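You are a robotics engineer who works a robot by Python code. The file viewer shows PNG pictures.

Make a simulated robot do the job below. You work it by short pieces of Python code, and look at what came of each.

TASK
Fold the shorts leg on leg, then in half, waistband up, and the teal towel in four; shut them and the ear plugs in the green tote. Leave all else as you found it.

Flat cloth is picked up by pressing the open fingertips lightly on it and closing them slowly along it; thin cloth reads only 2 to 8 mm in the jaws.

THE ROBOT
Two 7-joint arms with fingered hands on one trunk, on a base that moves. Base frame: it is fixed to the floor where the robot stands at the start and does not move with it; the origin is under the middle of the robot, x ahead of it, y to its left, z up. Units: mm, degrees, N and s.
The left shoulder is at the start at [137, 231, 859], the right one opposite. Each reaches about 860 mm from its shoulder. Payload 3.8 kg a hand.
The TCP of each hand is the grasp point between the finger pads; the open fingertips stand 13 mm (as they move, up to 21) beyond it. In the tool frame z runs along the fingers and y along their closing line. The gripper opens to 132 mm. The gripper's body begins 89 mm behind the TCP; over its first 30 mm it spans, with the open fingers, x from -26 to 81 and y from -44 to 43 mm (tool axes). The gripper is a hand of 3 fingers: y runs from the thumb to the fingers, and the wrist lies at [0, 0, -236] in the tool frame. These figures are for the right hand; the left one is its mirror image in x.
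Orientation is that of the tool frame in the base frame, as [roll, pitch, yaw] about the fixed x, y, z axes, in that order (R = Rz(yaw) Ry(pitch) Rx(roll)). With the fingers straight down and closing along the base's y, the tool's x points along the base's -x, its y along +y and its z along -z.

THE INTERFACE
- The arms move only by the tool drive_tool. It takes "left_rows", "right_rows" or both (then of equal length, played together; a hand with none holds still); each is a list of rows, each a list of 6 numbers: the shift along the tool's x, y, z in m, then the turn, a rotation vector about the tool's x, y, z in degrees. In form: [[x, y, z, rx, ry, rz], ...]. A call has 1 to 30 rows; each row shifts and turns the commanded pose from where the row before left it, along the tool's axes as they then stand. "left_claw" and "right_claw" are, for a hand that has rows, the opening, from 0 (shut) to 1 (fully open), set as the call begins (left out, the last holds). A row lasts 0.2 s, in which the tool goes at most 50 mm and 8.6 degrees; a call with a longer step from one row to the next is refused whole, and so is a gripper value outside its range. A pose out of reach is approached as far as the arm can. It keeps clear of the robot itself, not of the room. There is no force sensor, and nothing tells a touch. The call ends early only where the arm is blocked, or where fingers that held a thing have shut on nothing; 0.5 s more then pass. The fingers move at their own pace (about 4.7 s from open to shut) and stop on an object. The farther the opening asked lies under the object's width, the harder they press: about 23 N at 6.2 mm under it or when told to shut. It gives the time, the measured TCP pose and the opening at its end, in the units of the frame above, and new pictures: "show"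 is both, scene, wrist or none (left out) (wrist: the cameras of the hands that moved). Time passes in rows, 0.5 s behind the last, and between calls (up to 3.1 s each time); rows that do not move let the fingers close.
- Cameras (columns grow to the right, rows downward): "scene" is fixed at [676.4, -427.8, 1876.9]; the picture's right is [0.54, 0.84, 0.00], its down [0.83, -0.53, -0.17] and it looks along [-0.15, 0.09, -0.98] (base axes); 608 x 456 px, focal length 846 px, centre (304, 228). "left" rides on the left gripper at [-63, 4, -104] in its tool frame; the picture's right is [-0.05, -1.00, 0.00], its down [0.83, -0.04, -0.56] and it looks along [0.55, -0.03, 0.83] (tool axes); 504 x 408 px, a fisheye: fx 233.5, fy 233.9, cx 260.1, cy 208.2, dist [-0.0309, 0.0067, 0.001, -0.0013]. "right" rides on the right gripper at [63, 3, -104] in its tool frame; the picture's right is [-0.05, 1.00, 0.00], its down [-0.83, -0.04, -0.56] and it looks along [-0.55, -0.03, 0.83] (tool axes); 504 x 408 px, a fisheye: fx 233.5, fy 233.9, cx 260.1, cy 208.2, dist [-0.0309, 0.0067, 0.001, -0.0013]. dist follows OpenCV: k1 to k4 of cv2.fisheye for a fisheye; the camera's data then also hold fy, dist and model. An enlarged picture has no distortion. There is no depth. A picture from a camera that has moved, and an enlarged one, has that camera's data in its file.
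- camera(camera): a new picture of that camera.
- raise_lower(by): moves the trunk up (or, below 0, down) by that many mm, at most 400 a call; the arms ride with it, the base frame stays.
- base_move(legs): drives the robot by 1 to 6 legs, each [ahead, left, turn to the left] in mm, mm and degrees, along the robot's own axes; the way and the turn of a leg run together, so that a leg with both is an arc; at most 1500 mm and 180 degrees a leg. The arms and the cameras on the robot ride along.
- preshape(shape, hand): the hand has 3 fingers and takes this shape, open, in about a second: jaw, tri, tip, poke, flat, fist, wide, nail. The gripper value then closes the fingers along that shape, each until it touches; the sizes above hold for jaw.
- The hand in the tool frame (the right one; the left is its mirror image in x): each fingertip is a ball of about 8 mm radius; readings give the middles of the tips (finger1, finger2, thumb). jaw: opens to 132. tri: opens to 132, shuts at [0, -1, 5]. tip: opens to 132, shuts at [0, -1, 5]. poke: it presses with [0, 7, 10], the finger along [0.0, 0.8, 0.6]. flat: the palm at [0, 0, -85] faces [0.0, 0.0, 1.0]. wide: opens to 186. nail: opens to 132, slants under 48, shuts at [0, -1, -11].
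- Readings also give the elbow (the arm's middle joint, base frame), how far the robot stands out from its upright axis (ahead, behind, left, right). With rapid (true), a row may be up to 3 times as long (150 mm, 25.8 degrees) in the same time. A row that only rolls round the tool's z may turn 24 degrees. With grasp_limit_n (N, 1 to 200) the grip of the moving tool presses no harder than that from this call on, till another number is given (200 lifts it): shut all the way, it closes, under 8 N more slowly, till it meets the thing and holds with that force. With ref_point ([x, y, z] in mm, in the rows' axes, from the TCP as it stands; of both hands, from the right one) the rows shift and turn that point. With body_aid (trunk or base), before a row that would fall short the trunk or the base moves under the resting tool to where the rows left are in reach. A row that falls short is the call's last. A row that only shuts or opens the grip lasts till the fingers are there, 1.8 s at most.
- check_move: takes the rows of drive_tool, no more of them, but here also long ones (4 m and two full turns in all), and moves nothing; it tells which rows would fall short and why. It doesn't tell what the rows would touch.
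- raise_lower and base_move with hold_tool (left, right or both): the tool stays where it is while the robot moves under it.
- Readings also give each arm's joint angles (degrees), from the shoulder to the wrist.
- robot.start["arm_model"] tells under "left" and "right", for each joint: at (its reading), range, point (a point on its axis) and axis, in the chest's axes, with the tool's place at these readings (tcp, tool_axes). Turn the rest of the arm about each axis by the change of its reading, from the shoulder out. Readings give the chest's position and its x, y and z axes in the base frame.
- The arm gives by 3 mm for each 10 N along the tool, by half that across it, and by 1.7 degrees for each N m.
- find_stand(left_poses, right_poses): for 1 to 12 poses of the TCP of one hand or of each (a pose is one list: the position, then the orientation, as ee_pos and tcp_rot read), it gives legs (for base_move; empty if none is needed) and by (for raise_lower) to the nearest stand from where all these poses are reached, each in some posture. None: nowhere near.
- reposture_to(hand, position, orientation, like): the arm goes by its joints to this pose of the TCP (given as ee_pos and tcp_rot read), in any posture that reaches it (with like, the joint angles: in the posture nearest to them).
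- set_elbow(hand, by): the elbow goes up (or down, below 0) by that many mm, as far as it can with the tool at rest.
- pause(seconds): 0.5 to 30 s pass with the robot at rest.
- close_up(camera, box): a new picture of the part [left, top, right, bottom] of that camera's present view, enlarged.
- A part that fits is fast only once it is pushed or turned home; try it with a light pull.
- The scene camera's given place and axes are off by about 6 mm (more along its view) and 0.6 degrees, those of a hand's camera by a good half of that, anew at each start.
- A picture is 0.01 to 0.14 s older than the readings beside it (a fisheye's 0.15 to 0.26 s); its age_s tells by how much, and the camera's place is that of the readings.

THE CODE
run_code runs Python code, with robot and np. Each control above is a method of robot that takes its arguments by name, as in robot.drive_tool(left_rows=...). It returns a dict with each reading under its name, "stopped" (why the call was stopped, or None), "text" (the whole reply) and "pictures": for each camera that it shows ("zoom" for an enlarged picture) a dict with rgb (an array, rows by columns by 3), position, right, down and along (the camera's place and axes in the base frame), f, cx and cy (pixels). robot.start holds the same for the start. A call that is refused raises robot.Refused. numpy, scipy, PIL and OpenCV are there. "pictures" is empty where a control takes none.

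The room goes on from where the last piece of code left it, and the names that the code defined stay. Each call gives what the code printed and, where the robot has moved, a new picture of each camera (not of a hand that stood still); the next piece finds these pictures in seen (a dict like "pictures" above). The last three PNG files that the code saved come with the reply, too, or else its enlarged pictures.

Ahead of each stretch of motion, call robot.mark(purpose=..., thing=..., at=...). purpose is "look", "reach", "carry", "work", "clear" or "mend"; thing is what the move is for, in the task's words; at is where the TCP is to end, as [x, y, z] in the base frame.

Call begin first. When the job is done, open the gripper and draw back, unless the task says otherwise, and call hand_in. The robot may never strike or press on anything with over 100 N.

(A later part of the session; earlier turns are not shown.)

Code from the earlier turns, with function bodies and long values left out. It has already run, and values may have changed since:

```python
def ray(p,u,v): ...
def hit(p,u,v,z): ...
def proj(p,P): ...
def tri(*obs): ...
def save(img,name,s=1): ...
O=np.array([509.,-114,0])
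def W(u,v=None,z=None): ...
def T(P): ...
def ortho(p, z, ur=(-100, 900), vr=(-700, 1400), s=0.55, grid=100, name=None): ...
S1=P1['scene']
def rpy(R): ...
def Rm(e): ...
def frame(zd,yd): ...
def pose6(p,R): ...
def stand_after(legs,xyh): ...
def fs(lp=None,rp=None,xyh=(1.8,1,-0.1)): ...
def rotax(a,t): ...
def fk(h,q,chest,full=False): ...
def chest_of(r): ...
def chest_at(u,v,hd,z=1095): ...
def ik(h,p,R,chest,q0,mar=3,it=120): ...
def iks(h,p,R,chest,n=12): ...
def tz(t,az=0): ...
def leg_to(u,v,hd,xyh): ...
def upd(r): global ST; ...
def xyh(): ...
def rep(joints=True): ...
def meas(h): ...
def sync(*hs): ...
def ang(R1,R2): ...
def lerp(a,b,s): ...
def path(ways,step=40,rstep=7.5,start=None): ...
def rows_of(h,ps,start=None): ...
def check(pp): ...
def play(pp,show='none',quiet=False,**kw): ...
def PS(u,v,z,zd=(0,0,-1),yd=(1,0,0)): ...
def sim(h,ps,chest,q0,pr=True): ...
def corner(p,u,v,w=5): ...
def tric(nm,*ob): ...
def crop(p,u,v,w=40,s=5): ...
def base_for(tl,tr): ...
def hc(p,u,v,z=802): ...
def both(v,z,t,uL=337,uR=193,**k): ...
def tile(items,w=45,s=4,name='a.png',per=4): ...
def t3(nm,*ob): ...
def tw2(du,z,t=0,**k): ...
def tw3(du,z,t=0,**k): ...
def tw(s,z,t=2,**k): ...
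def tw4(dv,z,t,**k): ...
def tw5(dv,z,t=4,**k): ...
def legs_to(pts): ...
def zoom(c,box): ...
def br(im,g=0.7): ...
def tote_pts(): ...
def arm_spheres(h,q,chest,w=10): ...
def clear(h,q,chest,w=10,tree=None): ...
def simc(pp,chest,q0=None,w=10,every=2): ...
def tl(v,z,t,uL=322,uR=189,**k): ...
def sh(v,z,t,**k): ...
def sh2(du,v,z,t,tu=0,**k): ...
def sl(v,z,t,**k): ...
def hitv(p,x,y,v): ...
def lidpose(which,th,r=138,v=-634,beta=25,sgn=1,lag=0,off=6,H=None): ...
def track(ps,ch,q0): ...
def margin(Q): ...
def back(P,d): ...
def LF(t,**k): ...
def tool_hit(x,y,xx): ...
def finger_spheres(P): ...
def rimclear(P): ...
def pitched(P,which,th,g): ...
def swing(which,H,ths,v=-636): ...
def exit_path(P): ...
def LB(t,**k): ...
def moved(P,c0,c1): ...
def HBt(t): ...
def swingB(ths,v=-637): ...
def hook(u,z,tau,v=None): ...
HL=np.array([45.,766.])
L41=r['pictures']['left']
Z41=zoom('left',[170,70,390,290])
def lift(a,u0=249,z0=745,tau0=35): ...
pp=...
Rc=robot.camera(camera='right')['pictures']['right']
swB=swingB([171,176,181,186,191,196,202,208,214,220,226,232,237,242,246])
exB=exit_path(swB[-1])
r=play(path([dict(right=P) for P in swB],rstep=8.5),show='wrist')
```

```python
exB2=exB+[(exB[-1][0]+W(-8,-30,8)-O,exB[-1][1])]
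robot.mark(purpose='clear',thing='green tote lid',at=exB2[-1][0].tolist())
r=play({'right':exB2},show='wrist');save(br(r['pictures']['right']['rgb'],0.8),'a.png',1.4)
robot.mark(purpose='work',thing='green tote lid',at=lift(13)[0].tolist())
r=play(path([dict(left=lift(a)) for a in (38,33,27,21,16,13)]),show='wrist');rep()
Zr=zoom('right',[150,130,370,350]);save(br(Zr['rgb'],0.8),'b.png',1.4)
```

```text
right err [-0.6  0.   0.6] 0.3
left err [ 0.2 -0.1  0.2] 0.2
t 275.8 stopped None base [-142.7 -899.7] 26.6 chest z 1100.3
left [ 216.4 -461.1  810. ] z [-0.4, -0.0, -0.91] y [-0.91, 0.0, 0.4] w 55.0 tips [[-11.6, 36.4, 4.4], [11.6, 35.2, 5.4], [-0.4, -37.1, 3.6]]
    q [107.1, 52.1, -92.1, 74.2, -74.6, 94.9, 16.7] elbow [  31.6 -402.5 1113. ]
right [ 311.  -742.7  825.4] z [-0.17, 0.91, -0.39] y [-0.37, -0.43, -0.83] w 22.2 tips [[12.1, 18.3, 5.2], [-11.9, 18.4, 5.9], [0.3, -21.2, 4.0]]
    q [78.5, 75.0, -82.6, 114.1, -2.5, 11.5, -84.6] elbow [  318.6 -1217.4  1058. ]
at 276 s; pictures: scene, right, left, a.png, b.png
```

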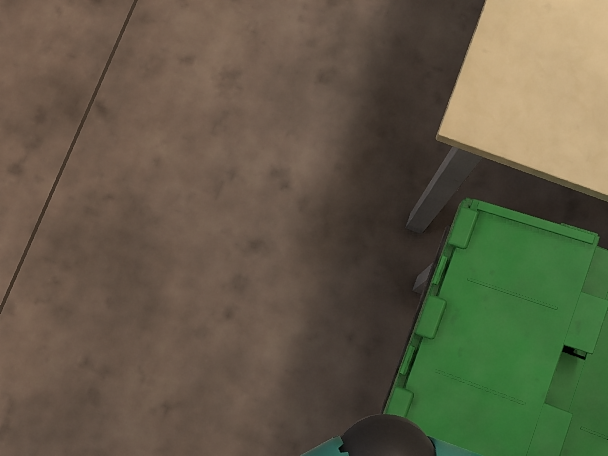

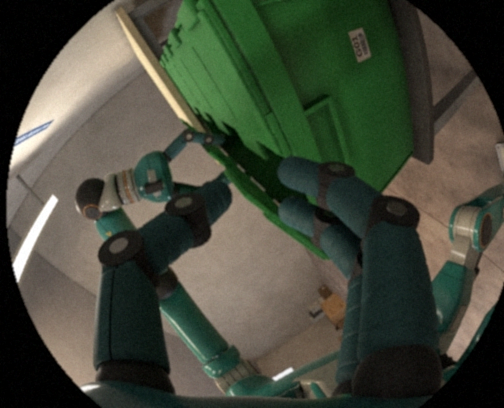

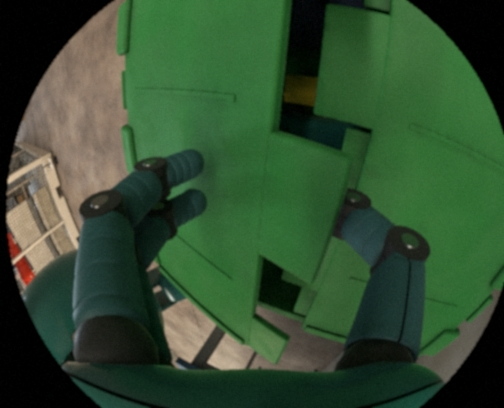

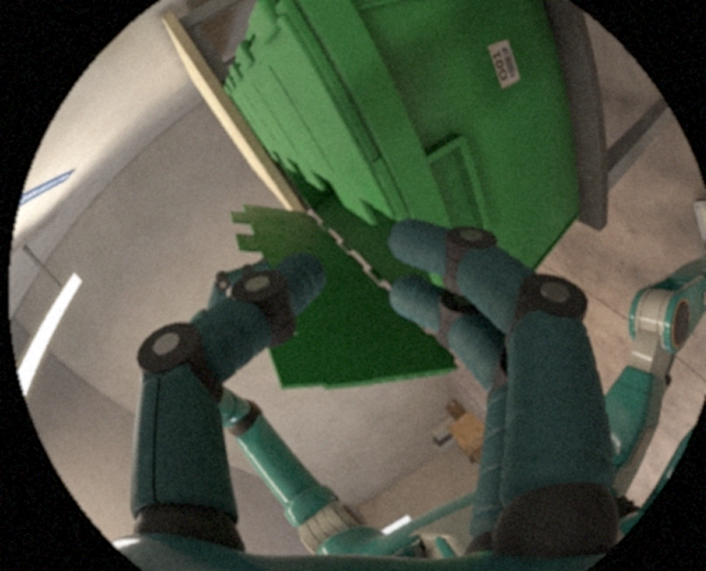

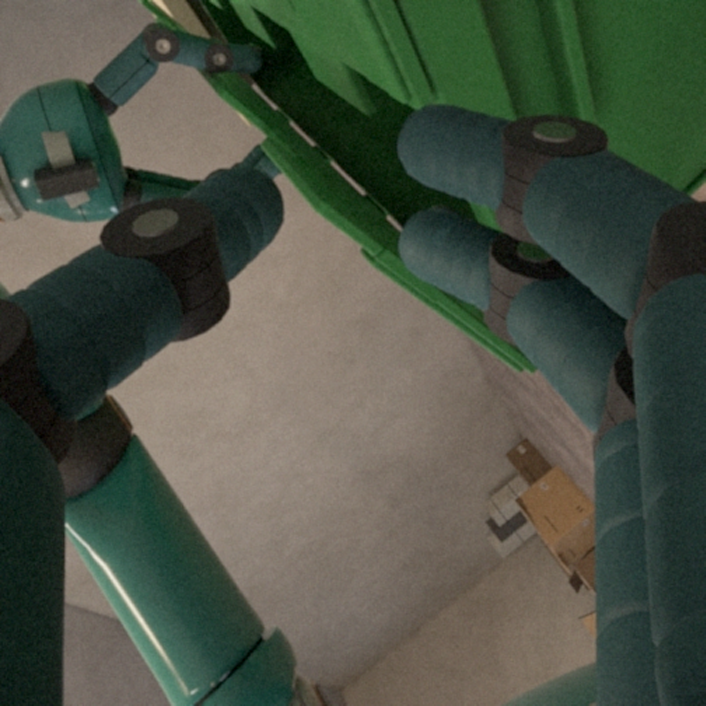

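```python
ps=[hook(253,787,26),hook(259,785,28),hook(265,784,29),hook(270,784,30),hook(275,784,30),hook(280,784,30),hook(287,785,30),hook(294,792,30),hook(296,812,28),hook(285,850,22),hook(265,890,15),hook(250,925,10)]
check({'left':ps})
robot.mark(purpose='clear',thing='green tote lid',at=ps[-1][0].tolist())
r=play(path([dict(left=P) for P in ps],step=48),show='wrist');rep()
Zr=zoom('right',[150,0,380,260]);Zs=zoom('scene',[400,180,608,456]);save(br(Zr['rgb'],0.8),'b.png',1.6);save(br(Zs['rgb'],0.8),'c.png',1.5)
save(br(ortho(r['pictures']['left'],772,ur=(0,500),vr=(-700,-200),s=1.8,grid=50),0.8),'a.png')
```

```text
every row is in reach
left fingertips at the last pose, as now bent (base frame): [[924.0, -362.0, 936.0], [940.0, -381.0, 936.0], [989.0, -328.0, 925.0]]
left err [ 0.5 -0.2 -0.2] 0.1
t 278.8 stopped None base [-142.6 -899.7] 26.6 chest z 1099.7
left [ 214.7 -461.2  934.9] z [-0.17, -0.0, -0.99] y [-0.99, 0.0, 0.17] w 55.4 tips [[-11.6, 36.4, 4.4], [11.6, 35.2, 5.4], [-0.4, -37.1, 3.6]]
    q [118.9, 67.1, -87.8, 91.8, -71.8, 93.7, 22.6] elbow [ -30.  -372.6 1189. ]
right [ 311.2 -742.6  824.9] z [-0.17, 0.9, -0.39] y [-0.37, -0.43, -0.83] w 22.2 tips [[12.1, 18.3, 5.2], [-11.9, 18.4, 5.9], [0.3, -21.2, 4.0]]
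    q [78.5, 75.0, -82.6, 114.2, -2.5, 11.5, -84.5] elbow [  319.3 -1218.2  1058. ]
at 279 s; pictures: scene, left, b.png, c.png, a.png
```

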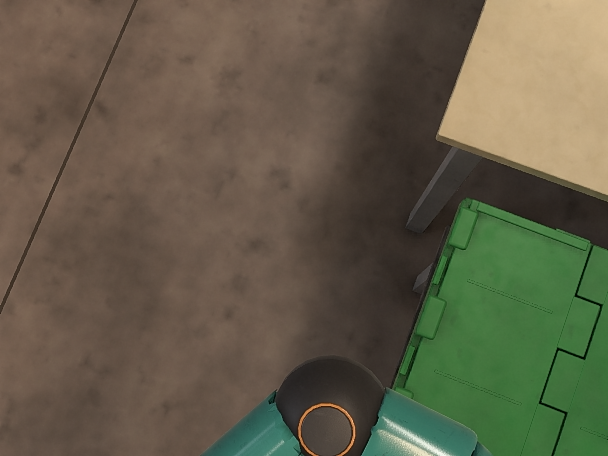

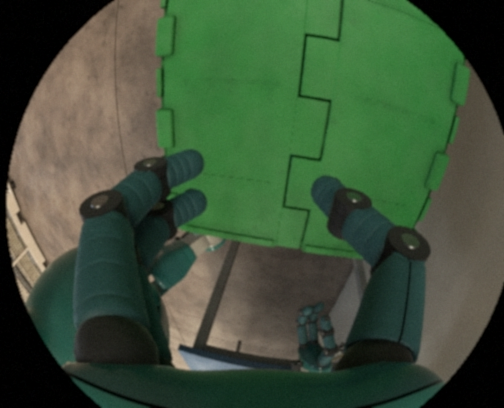

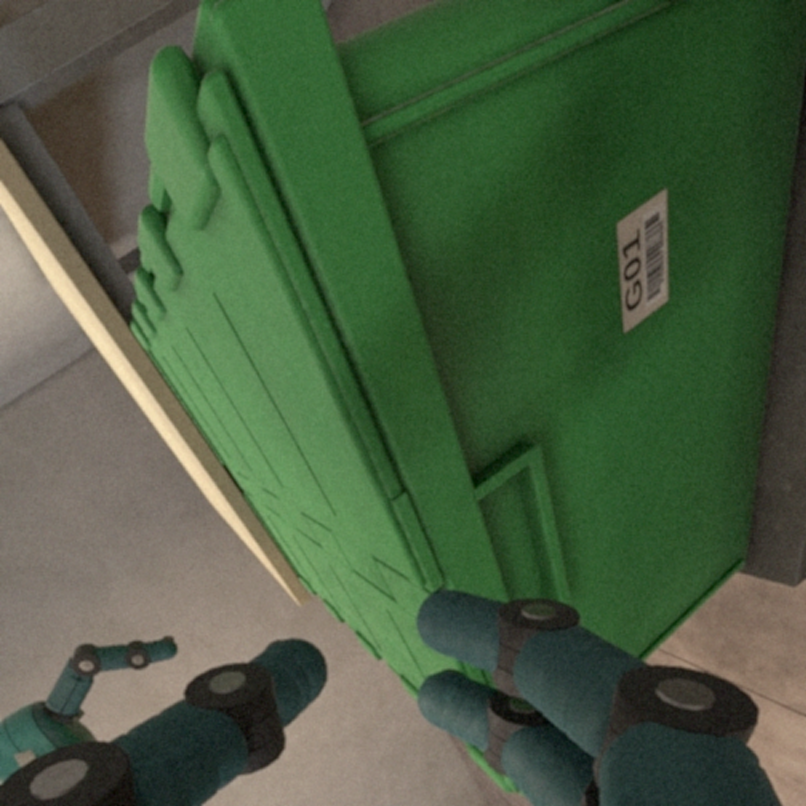

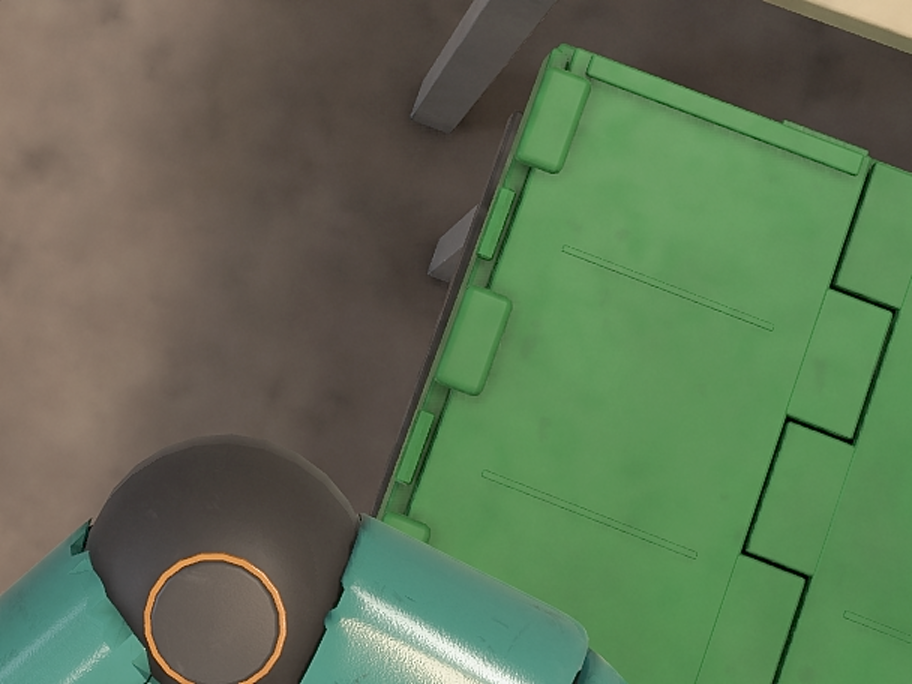

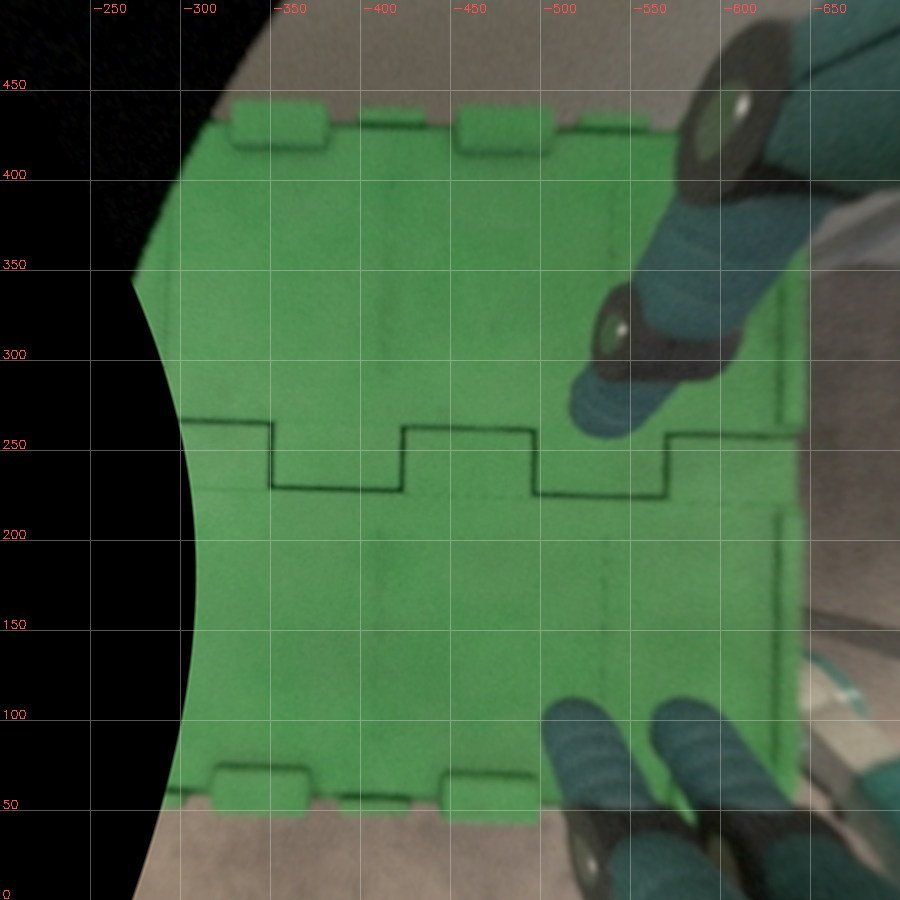

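```python
pR=(W(300,-790,930),frame((-0.12,0.75,-0.65),(-0.4,-0.65,-0.65)))
pp=path([dict(left=(W(140,-520,1060),frame((0.1,-0.15,-0.98),(-1,-0.2,0))),right=pR,n=12)])
check(pp)
robot.mark(purpose='clear',thing='green tote',at=pR[0].tolist())
r=play(pp,show='both',left_claw=1,right_claw=1);rep()
S9=r['pictures']['scene']
print('tote corner shift px',corner(S1,467,199,3)[1:],corner(S9,467,199,3)[1:])
save(br(zoom('right',[130,20,400,300])['rgb'],0.8),'b.png',1.5)
```

```text
every row is in reach
left fingertips at the last pose, as now bent (base frame): [[906.0, -462.0, 1051.0], [924.0, -476.0, 1055.0], [962.0, -414.0, 1059.0]]
right fingertips at the last pose, as now bent (base frame): [[1236.0, -564.0, 911.0], [1216.0, -574.0, 919.0], [1224.0, -540.0, 942.0]]
left err [ 0.7 -0.9 -0.4] 0.3
right err [-0.3  0.4  0.7] 0.3
t 282.2 stopped None base [-142.7 -899.7] 26.6 chest z 1099.3
left [ 140.7 -520.9 1059.6] z [0.11, -0.15, -0.98] y [-0.98, -0.21, -0.07] w 131.2 tips [[-12.0, 73.8, 4.9], [12.7, 74.0, 5.6], [-0.2, -75.5, 3.4]]
    q [127.9, 87.6, -75.5, 115.6, -59.2, 89.9, 44.5] elbow [-143.5 -351.4 1229.2]
right [ 299.7 -789.6  930.7] z [-0.12, 0.75, -0.65] y [-0.4, -0.64, -0.66] w 131.1 tips [[12.2, 75.4, 5.0], [-11.4, 73.7, 4.7], [0.4, -74.5, 4.3]]
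    q [151.5, 80.4, -145.0, 129.1, -2.7, 10.0, -56.3] elbow [  284.6 -1198.   1269. ]
tote corner shift px (466.968017578125, 198.58529663085938) (466.558837890625, 197.4901580810547)
at 282 s; pictures: scene, right, left, b.png
```

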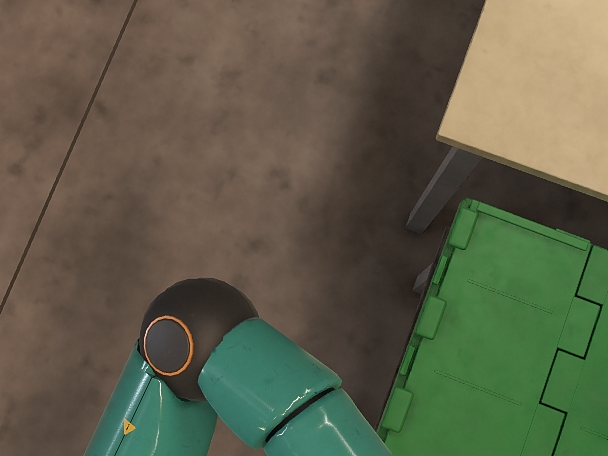

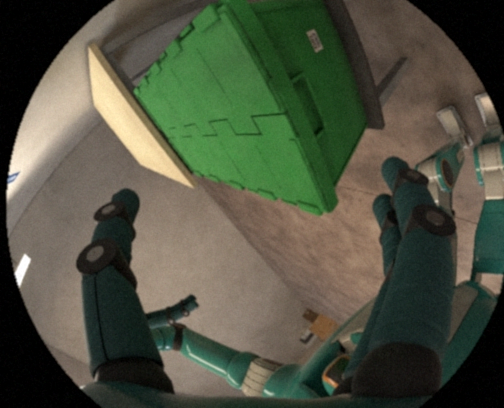

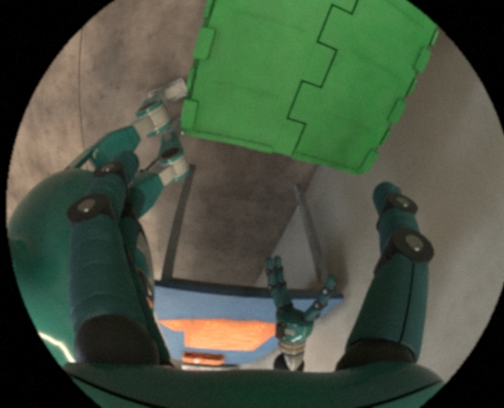

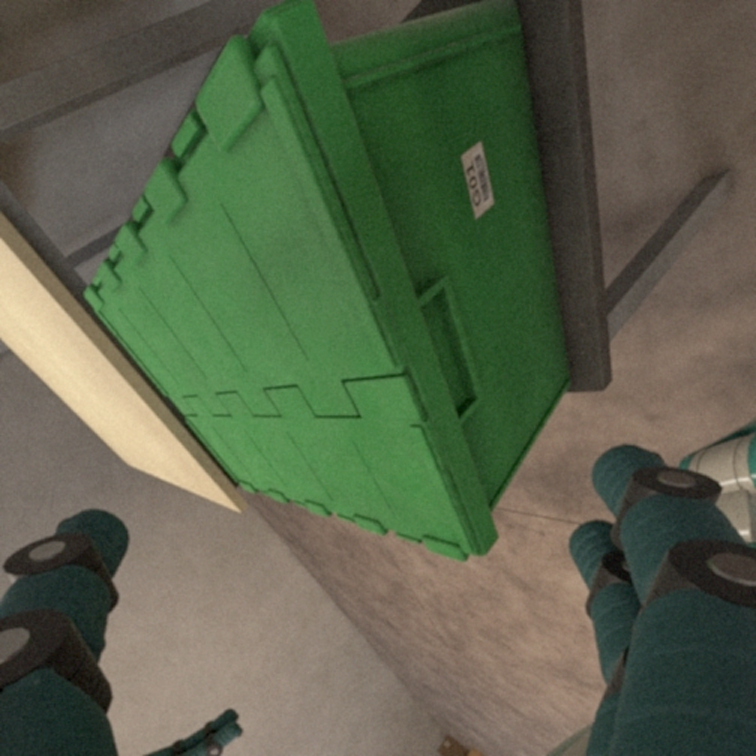

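Request:
hand_in()

```text
Handed in.
```

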